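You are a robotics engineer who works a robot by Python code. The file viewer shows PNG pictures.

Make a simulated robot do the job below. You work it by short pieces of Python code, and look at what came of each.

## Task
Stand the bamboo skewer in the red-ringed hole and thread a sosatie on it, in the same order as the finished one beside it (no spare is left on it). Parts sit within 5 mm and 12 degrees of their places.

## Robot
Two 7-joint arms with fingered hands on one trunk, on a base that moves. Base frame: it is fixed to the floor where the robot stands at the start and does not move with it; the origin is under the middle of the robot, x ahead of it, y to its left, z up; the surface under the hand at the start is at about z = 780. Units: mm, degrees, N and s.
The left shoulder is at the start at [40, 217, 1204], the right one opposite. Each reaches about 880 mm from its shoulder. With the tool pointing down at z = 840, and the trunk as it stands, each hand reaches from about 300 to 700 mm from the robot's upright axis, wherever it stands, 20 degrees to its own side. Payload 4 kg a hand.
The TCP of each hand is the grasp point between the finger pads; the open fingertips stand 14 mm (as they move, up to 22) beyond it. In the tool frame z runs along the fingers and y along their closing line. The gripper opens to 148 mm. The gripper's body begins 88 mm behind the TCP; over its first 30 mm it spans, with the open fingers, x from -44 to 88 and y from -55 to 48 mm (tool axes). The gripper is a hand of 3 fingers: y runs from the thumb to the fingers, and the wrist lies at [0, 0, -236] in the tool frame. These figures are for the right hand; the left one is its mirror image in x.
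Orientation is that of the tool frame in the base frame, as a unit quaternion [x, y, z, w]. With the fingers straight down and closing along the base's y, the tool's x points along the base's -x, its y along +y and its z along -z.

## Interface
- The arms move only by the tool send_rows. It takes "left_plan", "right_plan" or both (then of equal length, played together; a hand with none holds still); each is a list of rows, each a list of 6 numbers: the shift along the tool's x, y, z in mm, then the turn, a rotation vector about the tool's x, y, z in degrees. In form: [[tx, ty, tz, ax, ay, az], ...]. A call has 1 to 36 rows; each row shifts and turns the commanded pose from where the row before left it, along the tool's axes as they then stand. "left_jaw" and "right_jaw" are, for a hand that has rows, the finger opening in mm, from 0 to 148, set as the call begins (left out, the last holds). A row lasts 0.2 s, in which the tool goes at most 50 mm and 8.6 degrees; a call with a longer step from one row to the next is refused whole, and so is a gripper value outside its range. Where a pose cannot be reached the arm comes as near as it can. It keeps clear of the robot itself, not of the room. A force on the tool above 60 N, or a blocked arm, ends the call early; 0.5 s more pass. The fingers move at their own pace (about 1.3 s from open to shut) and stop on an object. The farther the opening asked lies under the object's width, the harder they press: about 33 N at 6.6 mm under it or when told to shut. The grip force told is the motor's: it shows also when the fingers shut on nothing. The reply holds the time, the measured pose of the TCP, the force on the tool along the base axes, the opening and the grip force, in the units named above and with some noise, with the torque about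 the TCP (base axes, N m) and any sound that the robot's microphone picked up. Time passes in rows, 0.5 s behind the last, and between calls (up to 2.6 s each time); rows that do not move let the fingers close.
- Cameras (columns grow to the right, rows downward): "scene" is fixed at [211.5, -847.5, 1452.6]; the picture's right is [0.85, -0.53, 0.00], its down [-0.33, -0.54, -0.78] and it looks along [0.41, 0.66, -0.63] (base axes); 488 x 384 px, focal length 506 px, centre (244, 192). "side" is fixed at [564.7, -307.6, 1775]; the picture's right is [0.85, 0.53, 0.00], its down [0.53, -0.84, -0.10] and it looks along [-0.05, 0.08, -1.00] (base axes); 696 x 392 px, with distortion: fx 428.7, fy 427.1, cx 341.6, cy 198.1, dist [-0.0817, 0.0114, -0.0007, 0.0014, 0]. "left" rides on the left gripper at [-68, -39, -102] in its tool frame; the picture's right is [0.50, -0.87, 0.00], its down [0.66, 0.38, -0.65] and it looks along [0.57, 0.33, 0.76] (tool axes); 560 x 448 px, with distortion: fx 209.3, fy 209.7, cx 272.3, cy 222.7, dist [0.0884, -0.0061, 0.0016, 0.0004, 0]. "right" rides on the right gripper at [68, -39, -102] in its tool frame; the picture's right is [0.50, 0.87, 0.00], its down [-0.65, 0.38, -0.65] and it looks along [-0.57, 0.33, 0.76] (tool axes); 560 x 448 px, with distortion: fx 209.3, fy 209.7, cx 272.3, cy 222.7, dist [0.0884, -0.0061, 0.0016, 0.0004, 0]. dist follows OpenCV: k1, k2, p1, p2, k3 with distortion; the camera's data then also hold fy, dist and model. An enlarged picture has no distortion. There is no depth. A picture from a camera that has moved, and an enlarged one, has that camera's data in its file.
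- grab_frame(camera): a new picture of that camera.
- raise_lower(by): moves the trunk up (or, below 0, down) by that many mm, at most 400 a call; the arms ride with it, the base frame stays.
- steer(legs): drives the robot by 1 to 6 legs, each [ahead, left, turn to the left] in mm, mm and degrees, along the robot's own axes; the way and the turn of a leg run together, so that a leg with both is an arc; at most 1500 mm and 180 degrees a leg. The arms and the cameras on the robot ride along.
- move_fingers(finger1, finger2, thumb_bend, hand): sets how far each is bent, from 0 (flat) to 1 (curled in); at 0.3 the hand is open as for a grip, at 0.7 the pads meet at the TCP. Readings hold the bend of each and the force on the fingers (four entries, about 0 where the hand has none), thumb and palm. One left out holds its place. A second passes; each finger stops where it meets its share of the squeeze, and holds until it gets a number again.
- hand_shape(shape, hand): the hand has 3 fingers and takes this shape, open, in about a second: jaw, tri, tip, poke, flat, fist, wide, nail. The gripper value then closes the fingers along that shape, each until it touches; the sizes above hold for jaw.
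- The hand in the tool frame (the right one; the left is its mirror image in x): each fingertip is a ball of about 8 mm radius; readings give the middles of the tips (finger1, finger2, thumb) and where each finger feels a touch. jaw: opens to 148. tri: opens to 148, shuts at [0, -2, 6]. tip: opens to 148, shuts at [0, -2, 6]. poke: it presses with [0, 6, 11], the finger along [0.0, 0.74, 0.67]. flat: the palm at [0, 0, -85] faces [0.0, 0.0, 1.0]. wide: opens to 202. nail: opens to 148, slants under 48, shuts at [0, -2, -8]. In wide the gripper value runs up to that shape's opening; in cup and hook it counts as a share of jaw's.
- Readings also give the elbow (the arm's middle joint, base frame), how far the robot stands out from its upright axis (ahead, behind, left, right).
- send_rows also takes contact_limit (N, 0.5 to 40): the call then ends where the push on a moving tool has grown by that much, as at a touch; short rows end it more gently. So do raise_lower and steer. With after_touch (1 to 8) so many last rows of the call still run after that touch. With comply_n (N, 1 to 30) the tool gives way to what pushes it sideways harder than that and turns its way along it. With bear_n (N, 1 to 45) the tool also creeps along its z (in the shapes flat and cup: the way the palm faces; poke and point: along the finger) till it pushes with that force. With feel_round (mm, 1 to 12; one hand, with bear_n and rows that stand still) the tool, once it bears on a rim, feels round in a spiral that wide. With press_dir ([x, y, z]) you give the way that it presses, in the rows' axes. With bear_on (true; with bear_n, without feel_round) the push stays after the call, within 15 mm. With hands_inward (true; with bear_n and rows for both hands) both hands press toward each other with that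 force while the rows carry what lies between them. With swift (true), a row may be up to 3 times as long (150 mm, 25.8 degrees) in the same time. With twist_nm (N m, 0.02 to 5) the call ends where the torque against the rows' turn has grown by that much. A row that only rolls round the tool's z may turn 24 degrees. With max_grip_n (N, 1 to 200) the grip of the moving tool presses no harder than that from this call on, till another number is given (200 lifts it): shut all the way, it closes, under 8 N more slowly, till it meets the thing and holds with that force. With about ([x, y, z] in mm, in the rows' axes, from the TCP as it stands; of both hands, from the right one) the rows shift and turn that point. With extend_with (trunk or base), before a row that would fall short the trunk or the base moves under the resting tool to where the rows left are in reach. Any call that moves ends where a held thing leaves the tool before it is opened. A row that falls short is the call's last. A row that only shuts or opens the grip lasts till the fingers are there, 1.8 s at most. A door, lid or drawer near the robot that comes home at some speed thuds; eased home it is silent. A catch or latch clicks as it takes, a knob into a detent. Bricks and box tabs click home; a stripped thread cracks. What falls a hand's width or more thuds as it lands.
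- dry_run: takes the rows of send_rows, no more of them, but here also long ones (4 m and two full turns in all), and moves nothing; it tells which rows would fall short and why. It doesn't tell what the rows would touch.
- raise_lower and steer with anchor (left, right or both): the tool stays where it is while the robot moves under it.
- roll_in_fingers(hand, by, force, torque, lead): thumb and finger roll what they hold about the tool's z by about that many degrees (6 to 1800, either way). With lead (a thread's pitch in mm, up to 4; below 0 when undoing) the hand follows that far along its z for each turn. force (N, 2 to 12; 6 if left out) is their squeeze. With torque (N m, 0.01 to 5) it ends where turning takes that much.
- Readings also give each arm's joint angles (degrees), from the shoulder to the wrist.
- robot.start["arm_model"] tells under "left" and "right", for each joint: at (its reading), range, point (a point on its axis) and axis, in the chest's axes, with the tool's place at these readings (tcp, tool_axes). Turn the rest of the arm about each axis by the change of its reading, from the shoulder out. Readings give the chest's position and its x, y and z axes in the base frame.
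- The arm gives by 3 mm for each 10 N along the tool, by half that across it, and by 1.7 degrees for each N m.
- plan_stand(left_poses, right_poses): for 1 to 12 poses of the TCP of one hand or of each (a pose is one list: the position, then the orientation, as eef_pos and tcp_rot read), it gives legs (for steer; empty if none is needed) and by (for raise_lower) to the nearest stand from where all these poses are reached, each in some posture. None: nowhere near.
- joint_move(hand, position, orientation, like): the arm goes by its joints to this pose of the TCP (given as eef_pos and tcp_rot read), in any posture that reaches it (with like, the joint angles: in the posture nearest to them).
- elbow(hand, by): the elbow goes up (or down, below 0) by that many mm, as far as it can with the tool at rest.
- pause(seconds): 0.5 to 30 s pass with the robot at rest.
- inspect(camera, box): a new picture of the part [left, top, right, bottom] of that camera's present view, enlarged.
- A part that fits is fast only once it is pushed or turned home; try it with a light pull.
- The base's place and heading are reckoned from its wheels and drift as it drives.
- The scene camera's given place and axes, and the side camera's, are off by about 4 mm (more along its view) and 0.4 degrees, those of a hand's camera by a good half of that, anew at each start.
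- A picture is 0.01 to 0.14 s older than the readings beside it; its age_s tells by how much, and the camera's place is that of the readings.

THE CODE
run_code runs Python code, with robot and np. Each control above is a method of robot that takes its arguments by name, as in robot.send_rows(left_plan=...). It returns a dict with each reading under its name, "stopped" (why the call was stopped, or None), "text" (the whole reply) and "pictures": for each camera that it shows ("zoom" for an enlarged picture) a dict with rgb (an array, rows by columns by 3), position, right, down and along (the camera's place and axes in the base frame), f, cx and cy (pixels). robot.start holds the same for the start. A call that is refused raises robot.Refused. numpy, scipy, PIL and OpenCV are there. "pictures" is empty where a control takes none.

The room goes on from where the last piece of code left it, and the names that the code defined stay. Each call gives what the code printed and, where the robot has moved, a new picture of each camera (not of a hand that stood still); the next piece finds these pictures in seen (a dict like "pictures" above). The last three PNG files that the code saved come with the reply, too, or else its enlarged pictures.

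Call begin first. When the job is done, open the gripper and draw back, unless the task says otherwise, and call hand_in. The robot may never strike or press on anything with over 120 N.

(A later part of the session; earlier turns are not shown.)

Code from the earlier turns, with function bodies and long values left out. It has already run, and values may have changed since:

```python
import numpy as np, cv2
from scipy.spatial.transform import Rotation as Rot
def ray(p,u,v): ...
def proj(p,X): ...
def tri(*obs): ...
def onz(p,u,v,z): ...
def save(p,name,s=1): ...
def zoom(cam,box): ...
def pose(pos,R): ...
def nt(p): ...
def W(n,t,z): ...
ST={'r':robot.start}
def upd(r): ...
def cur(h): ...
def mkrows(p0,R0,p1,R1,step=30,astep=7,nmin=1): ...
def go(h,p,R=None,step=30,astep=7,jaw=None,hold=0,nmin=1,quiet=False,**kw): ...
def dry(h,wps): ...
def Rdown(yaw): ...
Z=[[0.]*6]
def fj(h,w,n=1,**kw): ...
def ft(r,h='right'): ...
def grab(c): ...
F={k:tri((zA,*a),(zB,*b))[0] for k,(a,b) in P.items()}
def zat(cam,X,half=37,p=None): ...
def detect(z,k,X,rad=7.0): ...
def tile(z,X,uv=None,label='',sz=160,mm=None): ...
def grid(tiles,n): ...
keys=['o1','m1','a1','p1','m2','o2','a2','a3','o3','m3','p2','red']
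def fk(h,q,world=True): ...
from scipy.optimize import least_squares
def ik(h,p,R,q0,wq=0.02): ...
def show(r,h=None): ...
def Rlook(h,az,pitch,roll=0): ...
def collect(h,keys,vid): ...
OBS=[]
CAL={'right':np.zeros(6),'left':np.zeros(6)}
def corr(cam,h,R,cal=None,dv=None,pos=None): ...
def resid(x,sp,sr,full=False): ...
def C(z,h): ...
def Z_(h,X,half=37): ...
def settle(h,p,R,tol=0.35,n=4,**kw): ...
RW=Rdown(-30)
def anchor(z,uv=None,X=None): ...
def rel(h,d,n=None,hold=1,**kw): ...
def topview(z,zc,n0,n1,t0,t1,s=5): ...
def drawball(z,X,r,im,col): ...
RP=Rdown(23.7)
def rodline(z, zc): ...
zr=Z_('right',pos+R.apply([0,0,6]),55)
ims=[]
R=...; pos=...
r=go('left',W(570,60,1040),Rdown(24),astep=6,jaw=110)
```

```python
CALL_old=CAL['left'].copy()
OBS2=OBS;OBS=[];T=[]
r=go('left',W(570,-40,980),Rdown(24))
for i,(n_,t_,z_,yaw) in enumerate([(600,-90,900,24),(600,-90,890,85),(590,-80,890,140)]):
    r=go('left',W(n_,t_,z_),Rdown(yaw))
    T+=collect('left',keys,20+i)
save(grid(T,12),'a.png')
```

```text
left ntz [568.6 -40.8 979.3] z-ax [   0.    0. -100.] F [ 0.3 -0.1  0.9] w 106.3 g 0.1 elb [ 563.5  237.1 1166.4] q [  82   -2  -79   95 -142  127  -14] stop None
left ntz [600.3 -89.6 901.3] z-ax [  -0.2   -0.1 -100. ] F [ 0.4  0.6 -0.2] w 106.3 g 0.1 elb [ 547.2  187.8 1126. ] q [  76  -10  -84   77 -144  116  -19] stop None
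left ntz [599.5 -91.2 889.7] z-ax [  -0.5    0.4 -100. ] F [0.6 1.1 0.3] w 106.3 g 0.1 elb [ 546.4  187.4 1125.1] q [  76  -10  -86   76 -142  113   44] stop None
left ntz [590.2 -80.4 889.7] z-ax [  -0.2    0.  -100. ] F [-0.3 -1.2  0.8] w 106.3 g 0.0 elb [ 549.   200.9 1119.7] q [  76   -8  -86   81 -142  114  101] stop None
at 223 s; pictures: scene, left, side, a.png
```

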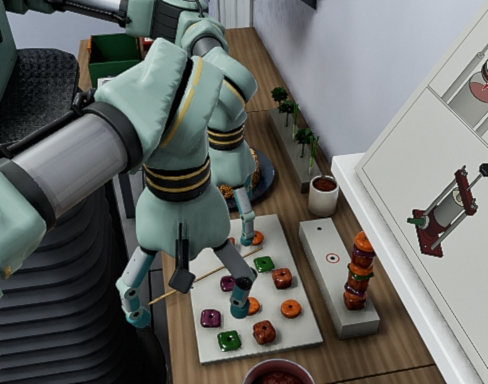

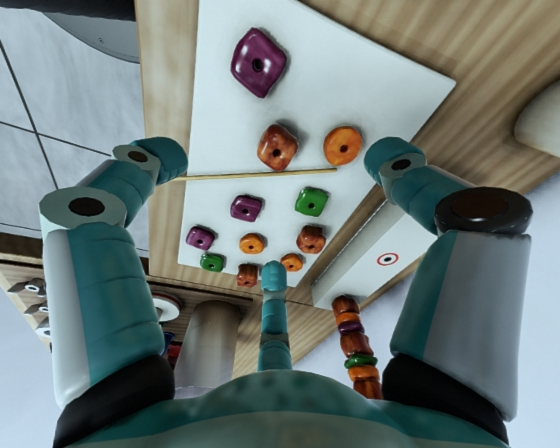

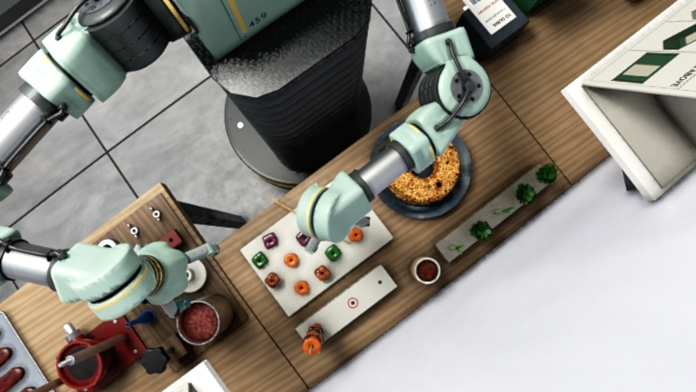

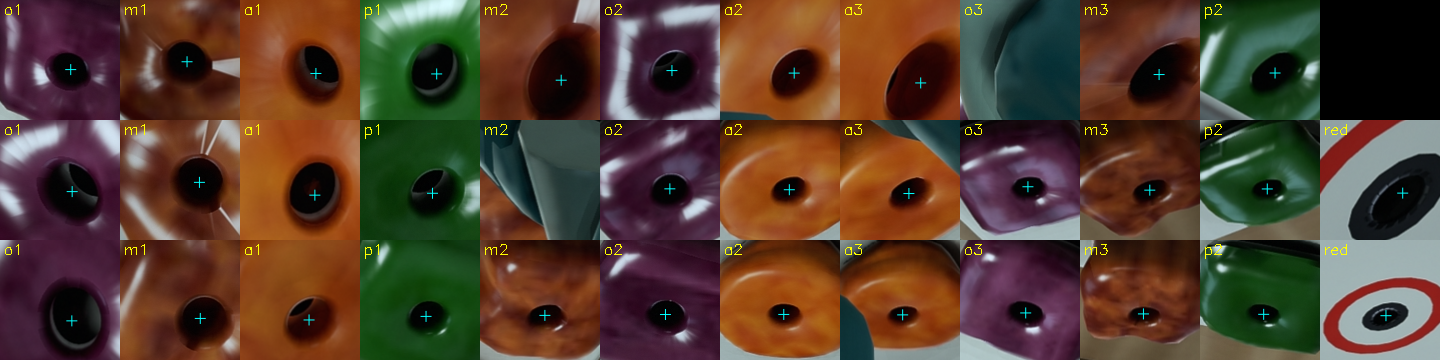

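```python
useL=[o for o in OBS if o['uv'] is not None and not(o['k']=='red' and o['vid']==21)]
def resL(x):
    res=[]
    for o in useL:
        c=corr(o['cam'],'left',o['R'],x[:6]);oo,d=ray(c,*o['uv']);e=F[o['k']]+x[6:9]-oo;res.append(e-d*(e@d))
    return np.r_[np.ravel(res)/0.3,x[:3]/2.5,x[3:6]/0.25,x[6:9]/2.0]
s=least_squares(resL,np.zeros(9),loss='soft_l1')
with np.printoptions(precision=2): print(s.x[:6],nt(s.x[6:]),np.sqrt(np.mean(s.fun[:-9]**2))*0.3, CALL_old)
CAL['left']=s.x[:6].copy();OFFL=s.x[6:].copy()
RPL=Rdown(23.7)
r=go('left',W(560,-105,880),RPL)
r=upd(robot.hand_shape(shape='nail',hand='left'))
r=fj('left',24,6,max_grip_n=5);ft(r,'left')
r=go('left',W(537,-121,830),RPL,step=10)
upd(robot.pause(seconds=0.6))
zl=Z_('left',W(545,-122,794.7),100)
save(topview(zl,794.7+OFFL[2],440,660,-200,-50,4),'a.png')
```

```text
[-1.35  1.23  0.53  0.15 -0.18 -0.16] [ 0.35 -0.6   0.77] 0.3702584155148348 [-5.07 -0.06  2.43 -0.04  0.11  0.04]
left ntz [ 560.4 -104.9  879.6] z-ax [   0.    -0.6 -100. ] F [0.3 0.3 0.5] w 106.3 g 0.0 elb [ 553.6  175.6 1173.6] q [  86  -12 -102   82 -120   93    1] stop None
nail 24.4 0.0 [0.69, 0.69, 0.57] [[-16.5, 9.6, -8.8], [17.8, 9.8, -7.9], [-0.4, -20.3, -7.6]] [0.0, 0.1, 0.1, 0.0, 0.0, 0.1]
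left ntz [ 537.8 -121.7  830.7] z-ax [   0.8    0.1 -100. ] F [0.5 0.1 0. ] w 24.4 g 0.1 elb [ 536.8  153.6 1138.3] q [  79  -16 -105   79 -126   91    5] stop None
at 233 s; pictures: scene, left, side, a.png
```

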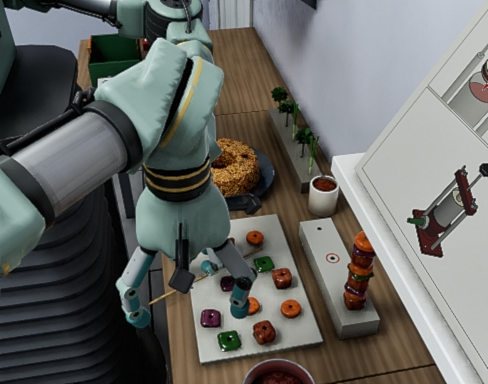

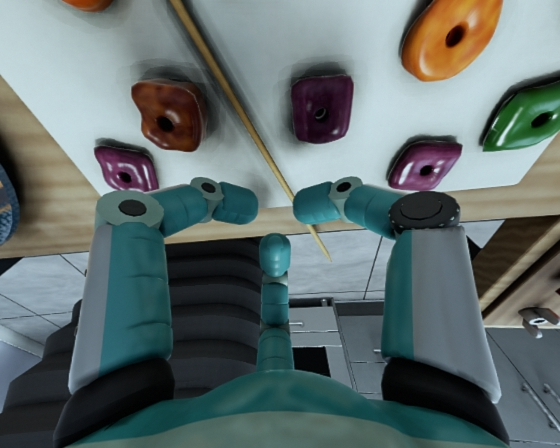

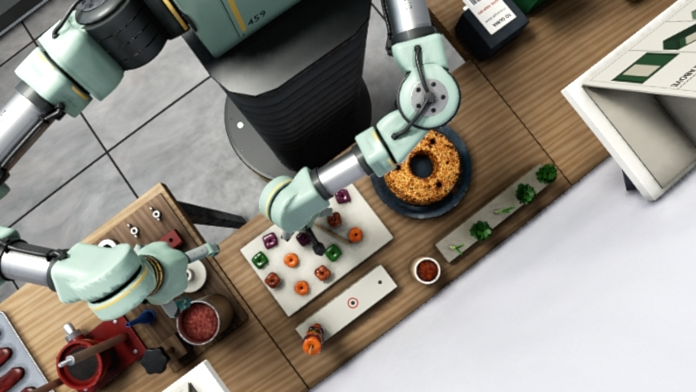

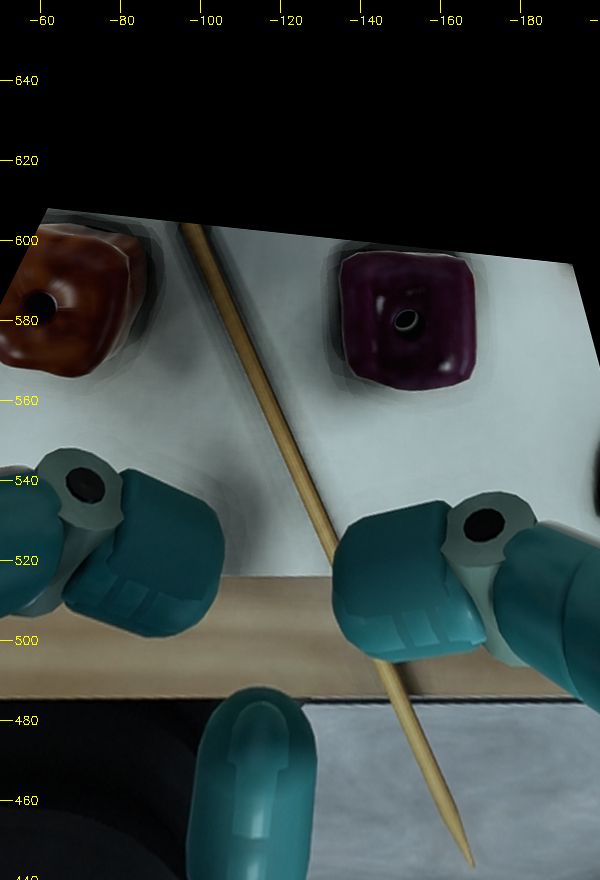

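```python
RPL=Rdown(23.5)
tg=W(538,-125.7,0)+RPL.apply([0,4.2,0]);tg[2]=803
r=go('left',tg,RPL,step=6,contact_limit=2.5)
r=settle('left',np.r_[tg[:2],800],RPL,tol=0.7,n=2)
r=rel('left',[0,0,-11],n=12,hold=0,contact_limit=2.5);ft(r,'left')
pos,R=cur('left')
zl=Z_('left',pos,55);im=zl['rgb'].copy()
for xx in range(-60,61,5):
    q=proj(zl,pos+R.apply([xx,-4.2,-2]))[0];cv2.circle(im,(int(q[0]),int(q[1])),1,(0,255,255),-1)
save(im,'a.png',2)
```

```text
left ntz [ 537.2 -122.2  802.2] z-ax [  -0.1    0.8 -100. ] F [-0.1 -0.  -0.5] w 24.4 g 0.0 elb [ 534.2  147.5 1122.1] q [  76  -16 -107   76 -127   89    3] stop None
left ntz [ 537.1 -120.   798. ] z-ax [   0.3   -0.3 -100. ] F [ 0.1 -0.7  0.3] w 24.4 g 0.1 elb [ 531.5  150.5 1112.3] q [  75  -16 -107   77 -128   89    4] stop None
left ntz [ 536.2 -122.1  791.6] z-ax [   0.3   -0.3 -100. ] F [ 0.  -0.6  0.7] w 24.4 g 0.0 elb [ 530.4  150.9 1110.9] q [  75  -16 -107   76 -128   88    4] stop stopped in row 12 (left hand): the force on the tool changed by as much as was asked; the commanded pose now lies on the row's line, as far along as the tool got
  >> left_touch: [[-14.7, 9.8, -0.1], [16.4, 8.4, 0.0], -]
nail 24.4 0.0 [0.69, 0.69, 0.57] [[-16.5, 9.6, -8.8], [17.8, 9.8, -7.9], [-0.4, -20.3, -7.6]] [0.4, 0.4, 0.0, 0.1, 0.1, 0.0]
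at 239 s; pictures: scene, left, side, a.png
```

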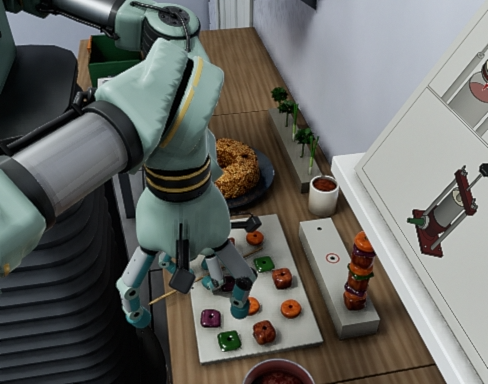

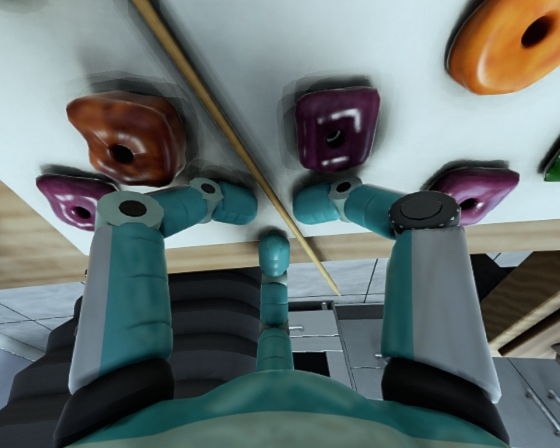

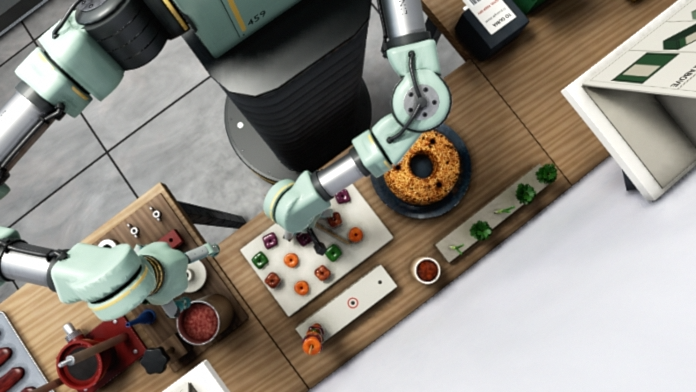

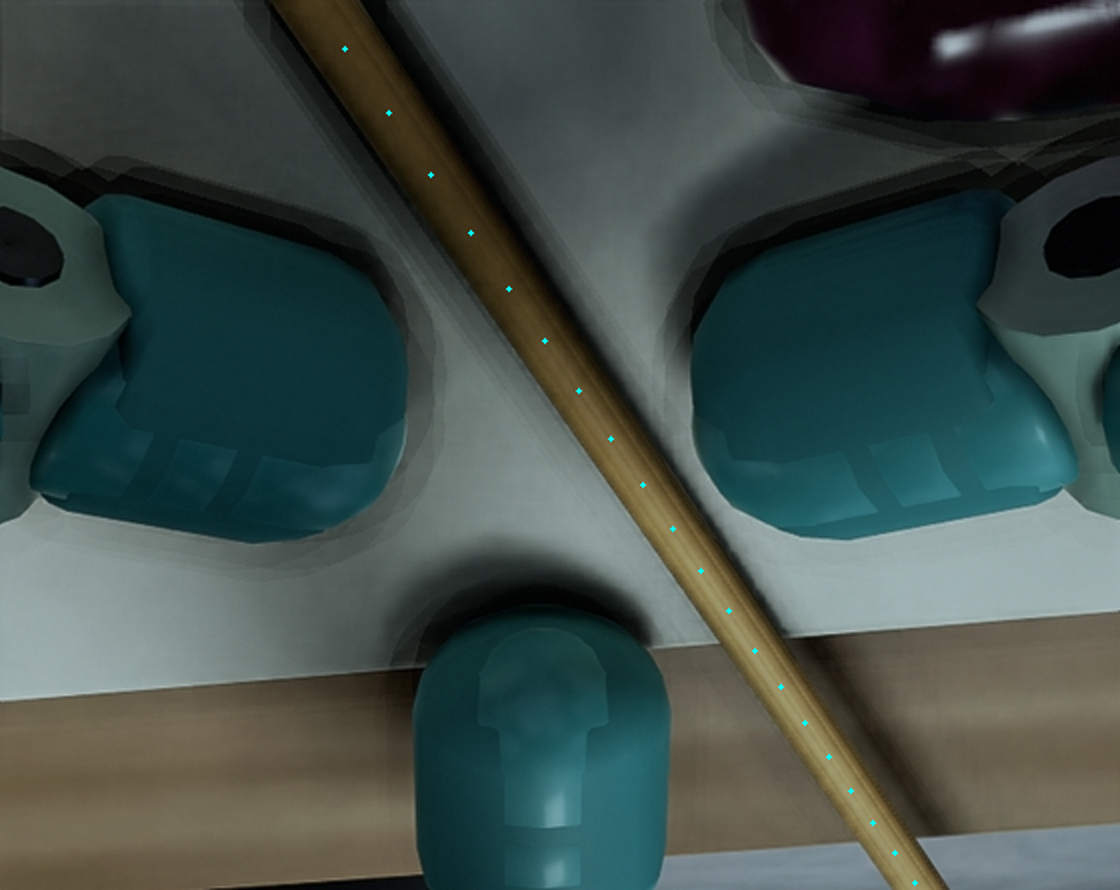

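```python
r=upd(robot.send_rows(left_plan=Z*4,bear_n=3));show(r,'left');ft(r,'left')
r=upd(robot.send_rows(left_plan=Z*8,left_jaw=0,max_grip_n=5,bear_n=3));show(r,'left');ft(r,'left')
def lview(half=100):
    pos,R=cur('left');return Z_('left',pos,half)['rgb'][:440]
ims=[lview()]
r=rel('left',[0,0,6],n=3,hold=1);ft(r,'left');ims.append(lview())
for i in range(2):
    r=upd(robot.pause(seconds=10));show(r,'left');ft(r,'left');ims.append(lview())
save(grid(ims,2),'a.png')
```

```text
left ntz [ 536.6 -120.1  792.3] z-ax [   0.3   -0.3 -100. ] F [0.3 0.4 2.5] w 24.2 g 0.0 elb [ 530.4  150.9 1110.9] q [  75  -16 -107   76 -128   88    4] stop None
  >> left_touch: [[-15.7, 10.4, -0.9], [16.7, 10.7, -1.6], [-0.1, -19.5, 0.5]]
nail 24.2 0.0 [0.69, 0.69, 0.57] [[-16.5, 9.6, -8.8], [17.8, 9.8, -7.9], [-0.4, -20.3, -7.6]] [0.6, 0.6, 0.1, 0.0, 1.3, 0.1]
left ntz [ 536.6 -120.4  792.4] z-ax [   0.3   -0.3 -100. ] F [-0.5  0.5  1. ] w 3.3 g 4.8 elb [ 530.4  150.9 1110.9] q [  75  -16 -107   76 -128   88    4] stop None
  >> left_touch: [[-3.2, 1.9, -2.9], [2.6, 1.7, -2.6], [-1.0, -5.2, -3.4]]
nail 3.3 4.8 [0.74, 0.74, 0.62] [[-6.6, 5.4, -9.6], [7.1, 5.1, -8.1], [0.2, -10.5, -9.7]] [6.5, 5.9, 0.0, 0.0, 5.8, 0.1]
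left ntz [ 535.7 -120.3  796.6] z-ax [   0.3   -0.3 -100. ] F [ 0.2 -0.2  0.4] w 3.2 g 5.1 elb [ 530.5  151.8 1116.5] q [  75  -16 -107   76 -128   88    4] stop None
  >> left_touch: [[-3.3, 1.4, -3.4], [2.9, 2.4, -2.6], [-0.3, -4.6, -2.4]]
nail 3.2 5.1 [0.74, 0.74, 0.62] [[-6.6, 5.4, -9.6], [7.1, 5.1, -8.1], [0.2, -10.5, -9.7]] [5.4, 4.9, 0.0, 0.1, 5.6, 0.1]
left ntz [ 535.7 -120.4  796.6] z-ax [   0.3   -0.3 -100. ] F [ 0.3  0.1 -0.2] w 3.2 g 4.9 elb [ 531.3  149.5 1116.8] q [  75  -16 -107   76 -128   88    4] stop None
  >> left_touch: [[-2.6, 1.4, -3.1], [3.0, 1.4, -2.4], [-1.1, -5.5, -3.8]]
nail 3.2 4.9 [0.74, 0.74, 0.62] [[-6.6, 5.4, -9.6], [7.1, 5.1, -8.1], [0.2, -10.5, -9.7]] [5.5, 4.9, 0.1, 0.1, 5.7, 0.0]
left ntz [ 535.7 -120.4  796.6] z-ax [   0.3   -0.3 -100. ] F [-0.7  0.1  0. ] w 3.2 g 5.0 elb [ 531.3  149.5 1116.8] q [  75  -16 -107   76 -128   88    4] stop None
  >> left_touch: [[-3.4, 1.8, -3.4], [3.5, 2.6, -3.4], [-1.1, -5.0, -2.9]]
nail 3.2 5.0 [0.74, 0.74, 0.62] [[-6.6, 5.4, -9.6], [7.1, 5.1, -8.1], [0.2, -10.5, -9.7]] [5.6, 4.9, 0.1, 0.0, 5.8, 0.1]
at 262 s; pictures: scene, left, side, a.png
```

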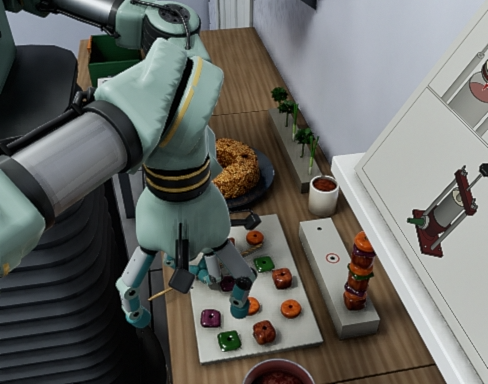

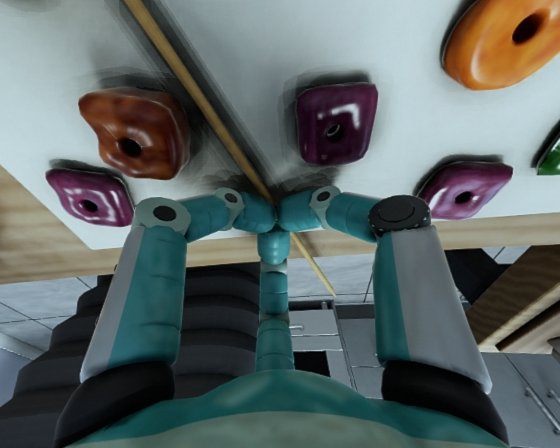

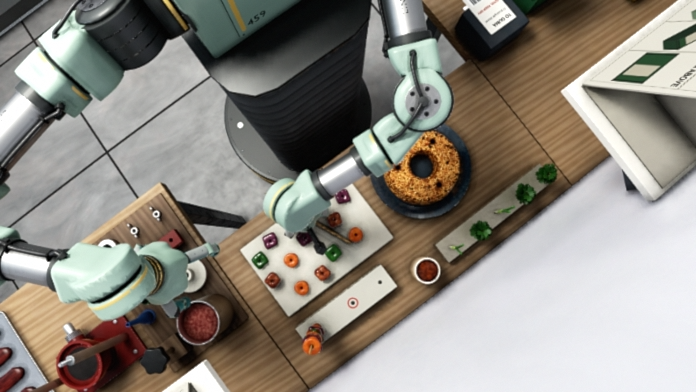

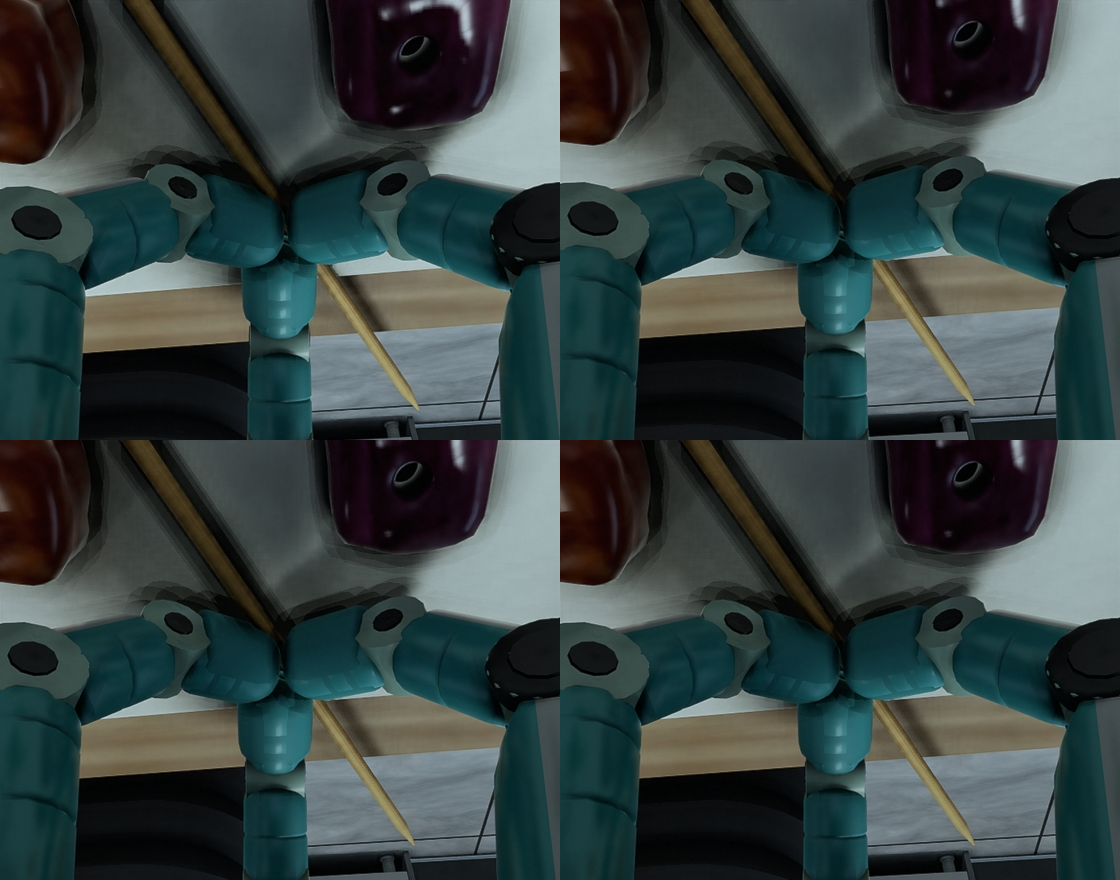

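```python
RB=Rdown(130);RC=RB*Rot.from_euler('y',90,degrees=True)
dry('left',[(W(545,-118,880),RPL),(W(620,-100,900),RB),(W(680,-110,985),RC),(W(762,-148,975),RC),(W(762,-148,950),RC)])
r=go('left',W(536,-120,840),RPL,step=8)
if not r['stopped']: r=go('left',W(590,-100,880),RPL,step=10)
if not r['stopped']: r=go('left',W(620,-100,900),RB,step=10,astep=4)
ft(r,'left')
```

```text
left hand would fall short: row 7, 8, 9, 10 (row 7: joint 5 at its end (1 is at the shoulder); short by 14.0 mm and 13.0 degrees; another posture of the arm reaches the last pose; with extend_with the robot looks for a place from which the rows are in reach)
left fingertips at the last pose, as now bent (base frame): [[648.0, -411.0, 944.0], [648.0, -411.0, 958.0], [662.0, -406.0, 950.0]]
left ntz [ 537.1 -121.   838.8] z-ax [   0.5   -0.2 -100. ] F [-0.2  1.   0.8] w 3.2 g 5.0 elb [ 541.9  154.  1143.7] q [  81  -15 -104   81 -125   92    4] stop None
  >> left_touch: [[-2.9, 1.1, -3.1], [3.1, 2.2, -3.0], [0.1, -5.1, -2.8]]
left ntz [ 589.7 -100.6  880.3] z-ax [  -0.7    0.1 -100. ] F [ 1.1  0.3 -0.7] w 3.2 g 5.0 elb [ 554.3  176.5 1175.1] q [  86  -12 -102   77 -119   94   -5] stop None
  >> left_touch: [[-3.3, 1.1, -2.7], [3.3, 1.7, -3.3], [-1.3, -5.3, -3.5]]
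left ntz [621.  -97.9 899.6] z-ax [  -0.1   -0.4 -100. ] F [-0.1 -0.3 -0.2] w 3.2 g 5.3 elb [ 546.3  178.3 1147.8] q [  81  -11  -90   71 -133  108   88] stop None
  >> left_touch: [[-3.1, 1.5, -2.5], [3.0, 1.8, -3.3], [-1.4, -4.5, -3.9]]
nail 3.2 5.3 [0.74, 0.74, 0.62] [[-6.6, 5.4, -9.6], [7.1, 5.1, -8.1], [0.2, -10.5, -9.7]] [5.8, 5.2, 0.1, 0.1, 6.3, 0.1]
at 272 s; pictures: scene, left, side
```

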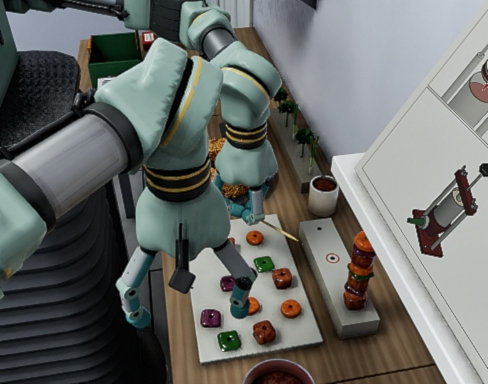

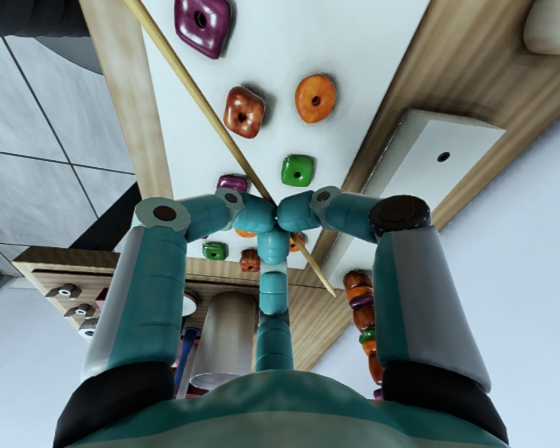

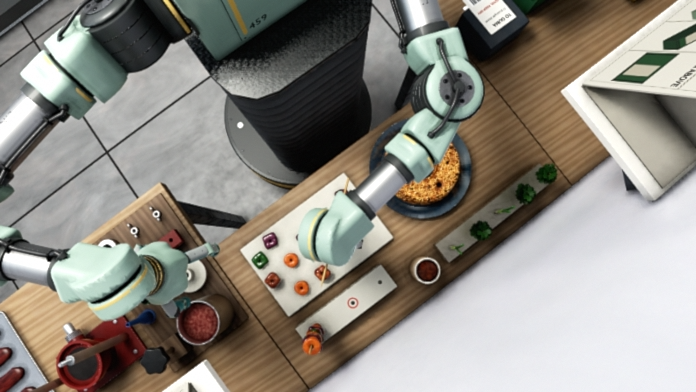

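```python
def RCa(a,th=90): return Rdown(a+180)*Rot.from_euler('y',th,degrees=True)
def dryfine(h,wps):
    p0,R0=cur(h);rows=[]
    for p,R in wps:
        rows+=mkrows(p0,R0,p,R,60,10);p0,R0=np.array(p,float),R
    t=robot.dry_run(**{h+'_plan':rows})['text'];print(len(rows),t.split('\n')[0])
def simpath(h,wps):
    q=np.array(ST['r'][h+'_joint angles'],float);p0,R0=cur(h)
    for p,R in wps:
        for s_ in np.linspace(0,1,5)[1:]:
            q,e=ik(h,p0+(p-p0)*s_,R0*Rot.from_rotvec((R0.inv()*R).as_rotvec()*s_),q)
        print('   ',np.round(q),round(e,1),nt(fk(h,q)[0][3]));p0,R0=p,R
for a in [-60,-70,-80]:
    wps=[(W(620,-100,920),RCa(a,0)),(W(650,-110,985),RCa(a)),(W(762,-148,975),RCa(a)),(W(762,-148,950),RCa(a))]
    print(a,end=' ');dryfine('left',wps);simpath('left',wps)
```

```text
-60 14 left hand would fall short: row 8, 9, 10, 11, 12, 13 (row 8: joint 5 at its end (1 is at the shoulder); short by 3.0 mm and 4.0 degrees; another posture of the arm reaches the last pose; with extend_with the robot looks for a place from which the rows are in reach)
    [  84.  -12.  -90.   69. -130.  108.   78.] 0.0 [ 552.1  170.9 1163.8]
    [  29.   10.  -54.  108. -162.   29.   90.] 0.0 [398.8 321.6 892.7]
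    [  49.    6.  -66.   77. -142.    6.   95.] 0.0 [488.4 288.  969.3]
    [  49.    6.  -69.   74. -140.    1.   96.] 0.0 [486.5 286.2 966.9]
-70 15 every row is in reach
    [  85.  -12.  -91.   69. -129.  107.   68.] 0.0 [ 552.4  170.8 1167.7]
    [  42.   17.  -65.  102. -135.   15.   83.] 0.0 [451.6 361.3 942.6]
    [  68.    8.  -96.   69. -122.  -19.  113.] 0.0 [ 541.9  300.3 1059.8]
    [  66.    7.  -98.   65. -122.  -23.  115.] 0.0 [ 537.8  291.6 1049.4]
-80 16 every row is in reach
    [  86.  -12.  -92.   69. -127.  105.   59.] 0.0 [ 552.7  170.7 1171.5]
    [  33.    9.  -44.   94. -102.   43.   26.] 0.0 [422.2 315.1 908. ]
    [ 47.  -5. -38.  56. -87.  54.  -5.] 0.0 [483.5 231.1 968.4]
    [ 46.  -6. -37.  51. -85.  56. -11.] 0.0 [479.6 223.7 965.3]
at 272 s; pictures: scene, side
```

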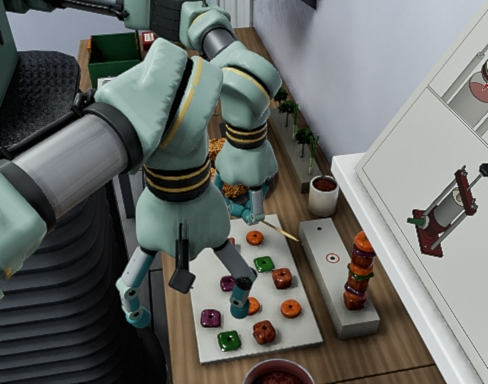

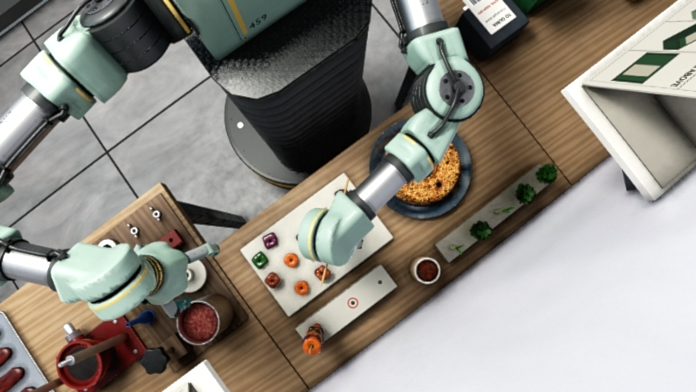

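```python
a=-76
wps=[(W(620,-100,920),RCa(a,0)),(W(640,-105,960),RCa(a,45)),(W(670,-115,990),RCa(a)),(W(762,-148,975),RCa(a)),(W(762,-148,950),RCa(a))]
dryfine('left',wps)
for p_,R_ in wps[:3]:
    r=go('left',p_,R_,step=10,astep=3.5)
    if r['stopped'] or np.linalg.norm(cur('left')[0]-p_)>6: break
ft(r,'left')
```

```text
16 every row is in reach
left ntz [ 619.5 -100.6  919.8] z-ax [  -0.2    0.1 -100. ] F [-0.6 -0.   0. ] w 3.2 g 5.3 elb [ 551.   175.8 1173.7] q [  86  -12  -92   71 -127  106   64] stop None
  >> left_touch: [[-2.7, 0.8, -3.1], [3.0, 2.4, -3.2], [-1.0, -4.4, -2.7]]
left ntz [ 639.2 -105.9  960.1] z-ax [ 17.2 -68.4 -70.8] F [0.3 0.1 0.2] w 3.2 g 4.4 elb [ 539.2  324.5 1058.1] q [  66   11  -72  102 -139   73   78] stop None
  >> left_touch: [[-3.4, 0.6, -2.6], [2.4, 1.8, -3.1], [-1.0, -5.0, -3.5]]
left ntz [ 670.6 -113.1  989. ] z-ax [ 24.5 -97.    0.6] F [-0.2  0.3 -0.3] w 3.2 g 4.4 elb [447.  333.5 935.4] q [ 40  13 -55  94 -98  28  37] stop None
  >> left_touch: [[-3.5, 0.9, -3.0], [2.3, 2.1, -2.6], [-1.0, -5.0, -3.2]]
nail 3.2 4.4 [0.74, 0.74, 0.62] [[-6.6, 5.4, -9.6], [7.1, 5.1, -8.1], [0.2, -10.5, -9.7]] [6.5, 5.1, 0.0, 0.0, 5.6, 0.1]
at 281 s; pictures: scene, left, side
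```

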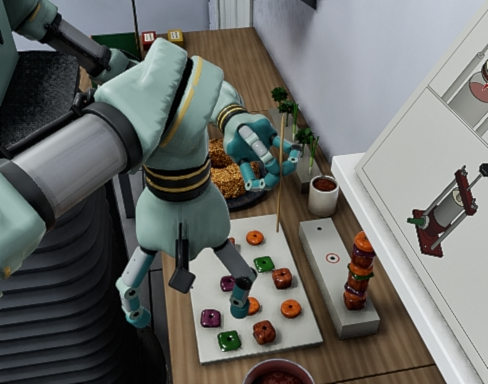

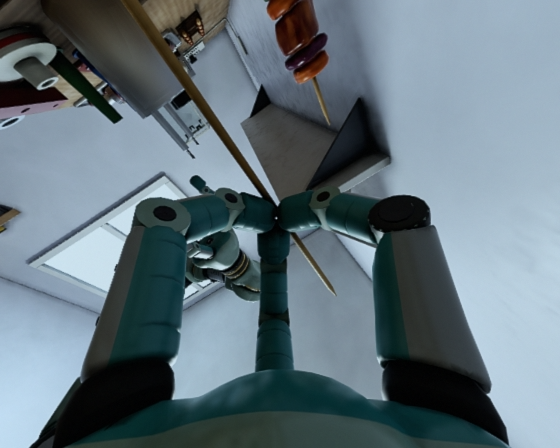

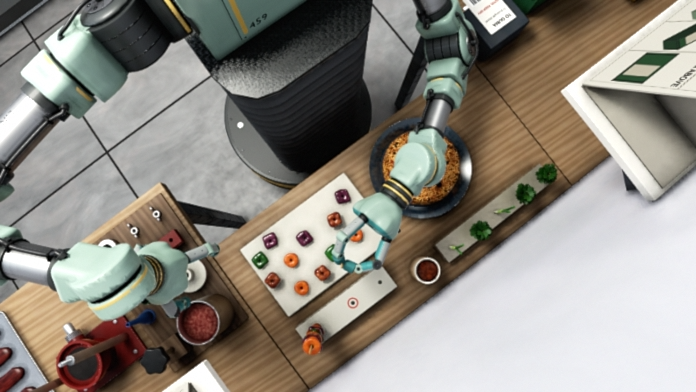

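```python
r=go('left',W(762,-148,975),RCa(a),step=10)
r=go('right',W(560,-260,1000),Rdown(0),jaw=40,quiet=True)
r=go('right',W(645,-225,930),Rdown(-5))
upd(robot.pause(seconds=0.6))
za=Z_('right',F['red']+[0,0,25],45)
zs=zoom('scene',[292,205,372,275])
zt=Z_('right',W(762,-148,1000),80)
save(za,'a.png',2);save(zs,'b.png',2)
```

```text
left ntz [ 760.9 -150.7  978. ] z-ax [ 24.3 -97.   -0.2] F [0.2 0.2 0. ] w 3.2 g 4.8 elb [481.8 255.8 964.9] q [ 47   0 -47  64 -80  40   4] stop None
  >> left_touch: [[-2.9, 2.0, -3.4], [2.9, 1.6, -3.2], [-0.6, -4.4, -3.1]]
right ntz [ 644.9 -226.8  931.3] z-ax [   0.2    0.  -100. ] F [ 0.2 -0.   0.6] w 39.0 g 0.0 elb [ 448.9 -412.6 1251.1] q [ 104   50 -116  105  120  -86   -8] stop None
  >> left_touch: [[-3.1, 1.1, -2.6], [2.9, 1.7, -2.8], [-1.1, -4.9, -2.7]]
at 287 s; pictures: scene, right, left, side, a.png, b.png
```

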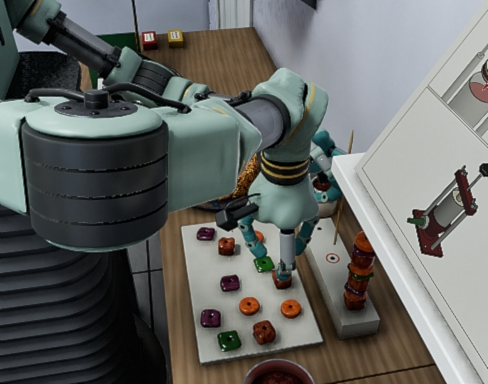

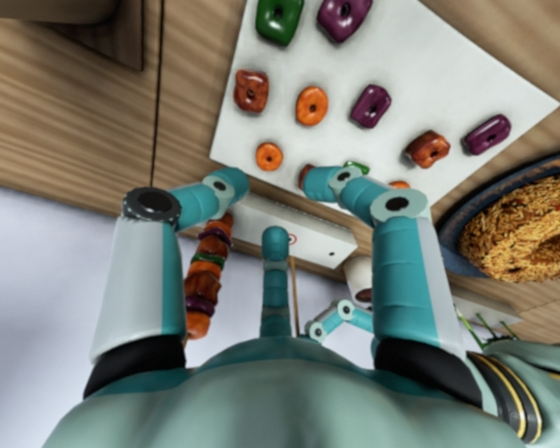

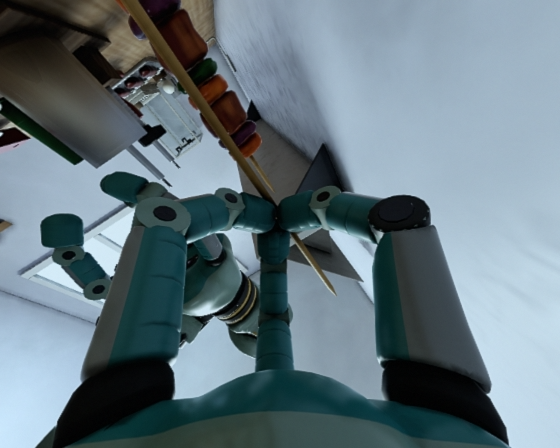

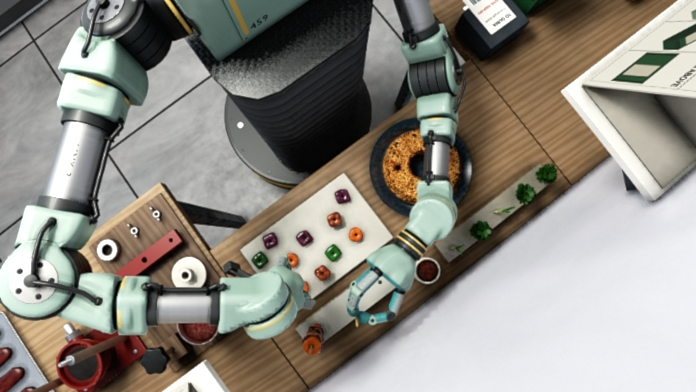

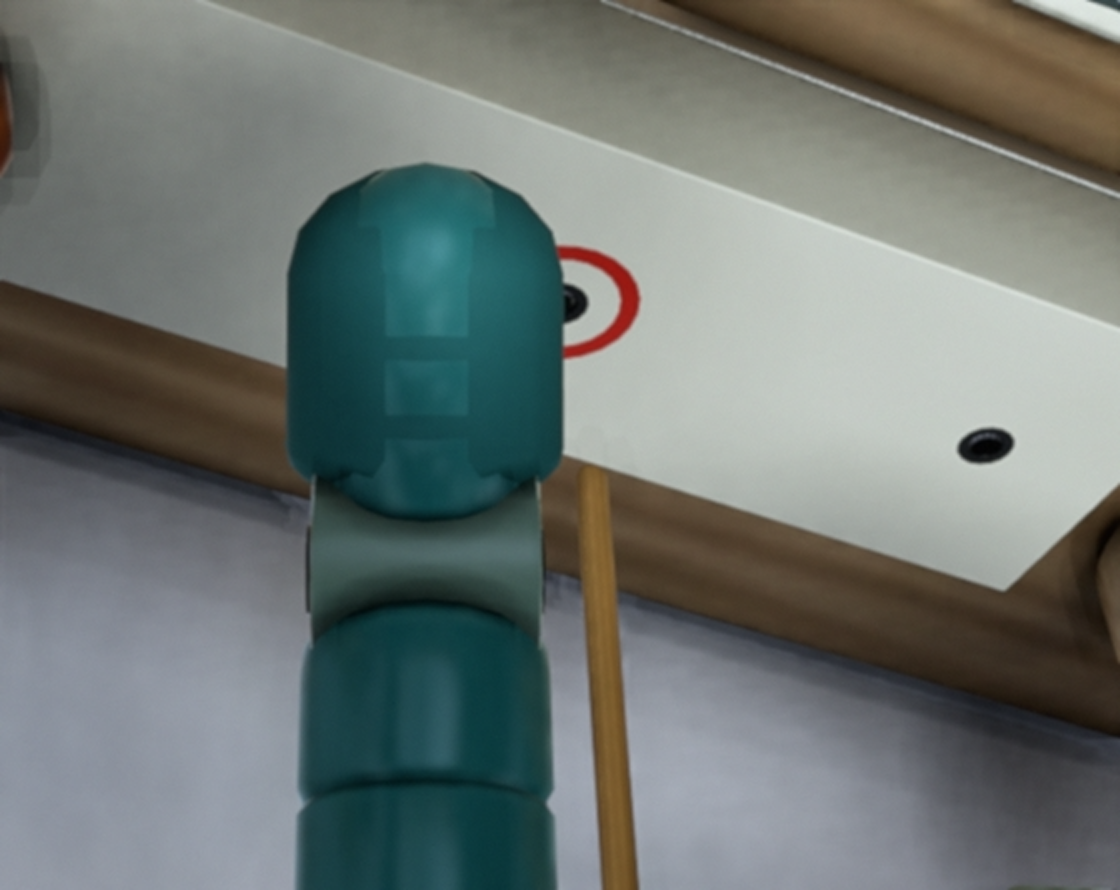

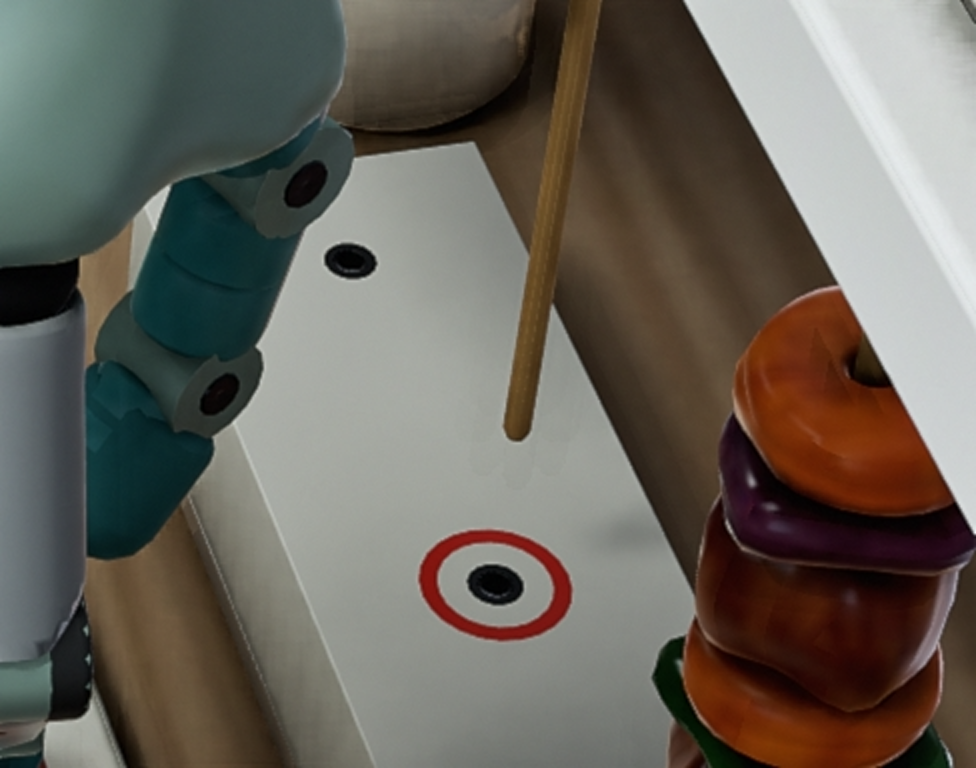

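```python
ca=anchor(za,(564/2,302/2));cs=anchor(zs,(495.5/2,584.5/2))
B,e=tri((ca,595/2,478/2),(cs,517/2,429/2));print('end rel',nt(B)-nt(F['red']),e)
posL,RL=cur('left');print('in tool',RL.inv().apply(B-posL))
SCOFF=cs['position']-zs['position'];print(SCOFF)
zs2=zoom('scene',[312,100,392,165]);zl=Z_('left',posL+[0,0,100],40)
save(np.hstack([zs2['rgb'][:384],zl['rgb'][:384]]),'a.png',1.5)
```

```text
end rel [ 0.9  3.2 30.9] [0.1 0.1]
in tool [-126.4   -3.6   -4.3]
[-1.   0.3 -0.5]
at 287 s; pictures: a.png
```

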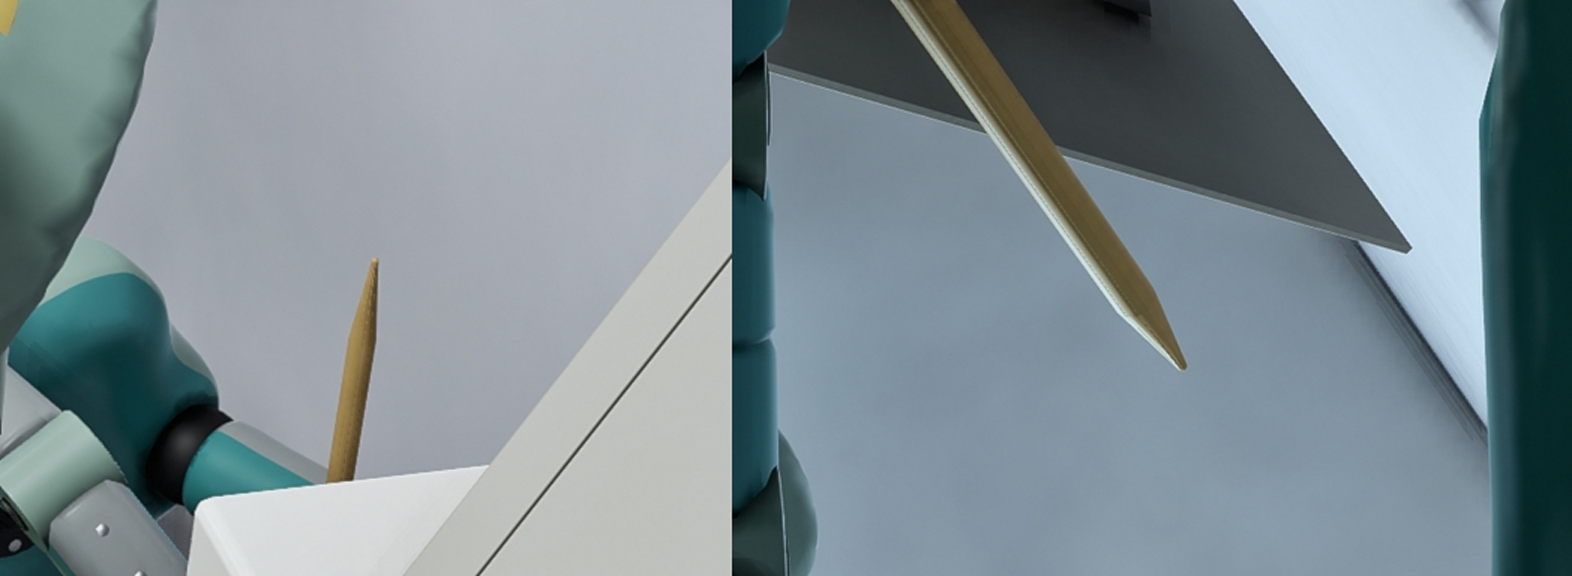

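```python
c2=dict(zs2);c2['position']=zs2['position']+SCOFF
Tp,e=tri((c2,375/1.5,259/1.5),(zl,(1184-732)/1.5,369/1.5));print('tip rel',nt(Tp)-nt(F['red']),e,'len',np.linalg.norm(Tp-B))
r=go('right',W(610,-210,1000),Rdown(-20),quiet=True)
r=go('right',W(620,-190,1110),RW,jaw=34)
d=F['red']+[0,0,7]-B
r=rel('left',d,n=8,hold=2)
posL2,RL2=cur('left')
Bn=posL2+RL2.apply(RL.inv().apply(B-posL));Tn=posL2+RL2.apply(RL.inv().apply(Tp-posL))
print(nt(Bn)-nt(F['red']),nt(Tn)-nt(F['red']),nt(Tn))
r=go('right',np.r_[Tn[:2],1110],RW,step=15)
r=go('right',np.r_[Tn[:2],Tn[2]+28],RW,step=8)
upd(robot.pause(seconds=0.6))
za=Z_('right',Tn,37);zl=Z_('left',Tn,40);zs2=zoom('scene',[312,110,392,175])
print(proj(za,Tn),proj(zl,Tn))
save(np.hstack([za['rgb'][:384],zl['rgb'][:384],zs2['rgb'][:384]]),'a.png')
```

```text
tip rel [  0.5   2.7 256. ] [0.5 0.5] len 225.1278822655685
right ntz [ 619.4 -188.7 1111.4] z-ax [   0.3   -1.  -100. ] F [-0.3 -0.1  0.1] w 34.1 g 0.1 elb [ 420.6 -387.  1372.8] q [ 131   44 -122  106  147  -99   22] stop None
  >> left_touch: [[-2.4, 1.2, -3.2], [3.1, 1.8, -3.9], [-0.3, -5.0, -2.2]]
left ntz [ 758.8 -153.8  952.2] z-ax [ 24.3 -97.   -0.2] F [-1.  -0.6 -0.2] w 3.2 g 5.0 elb [473.4 245.4 959.8] q [ 45  -2 -46  60 -78  42  -2] stop None
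  >> left_touch: [[-3.3, 0.6, -3.1], [2.9, 1.7, -2.8], [-1.7, -4.9, -2.8]]
[-1.5 -0.3  5.6] [ -1.9  -0.7 230.7] [ 760.7 -149.  1050.9]
right ntz [ 760.6 -149.7 1110.3] z-ax [  -0.2    0.2 -100. ] F [-0.6  0.2  0. ] w 34.1 g 0.0 elb [ 510.6 -283.3 1338.5] q [ 116   25 -115   66  151 -108    9] stop None
  >> left_touch: [[-3.2, 0.7, -2.8], [2.9, 2.3, -3.5], [-0.4, -4.9, -4.0]]
right ntz [ 760.2 -149.3 1079.4] z-ax [  -0.2    0.6 -100. ] F [-0.5  0.4  1.1] w 34.1 g 0.3 elb [ 514.9 -292.7 1322.7] q [ 114   26 -114   69  147 -104    9] stop None
  >> left_touch: [[-3.4, 1.4, -3.4], [3.3, 2.1, -2.9], [-0.7, -4.2, -2.6]]
[[279.7 223.1]] [[280.7 228.4]]
at 296 s; pictures: scene, right, left, side, a.png
```

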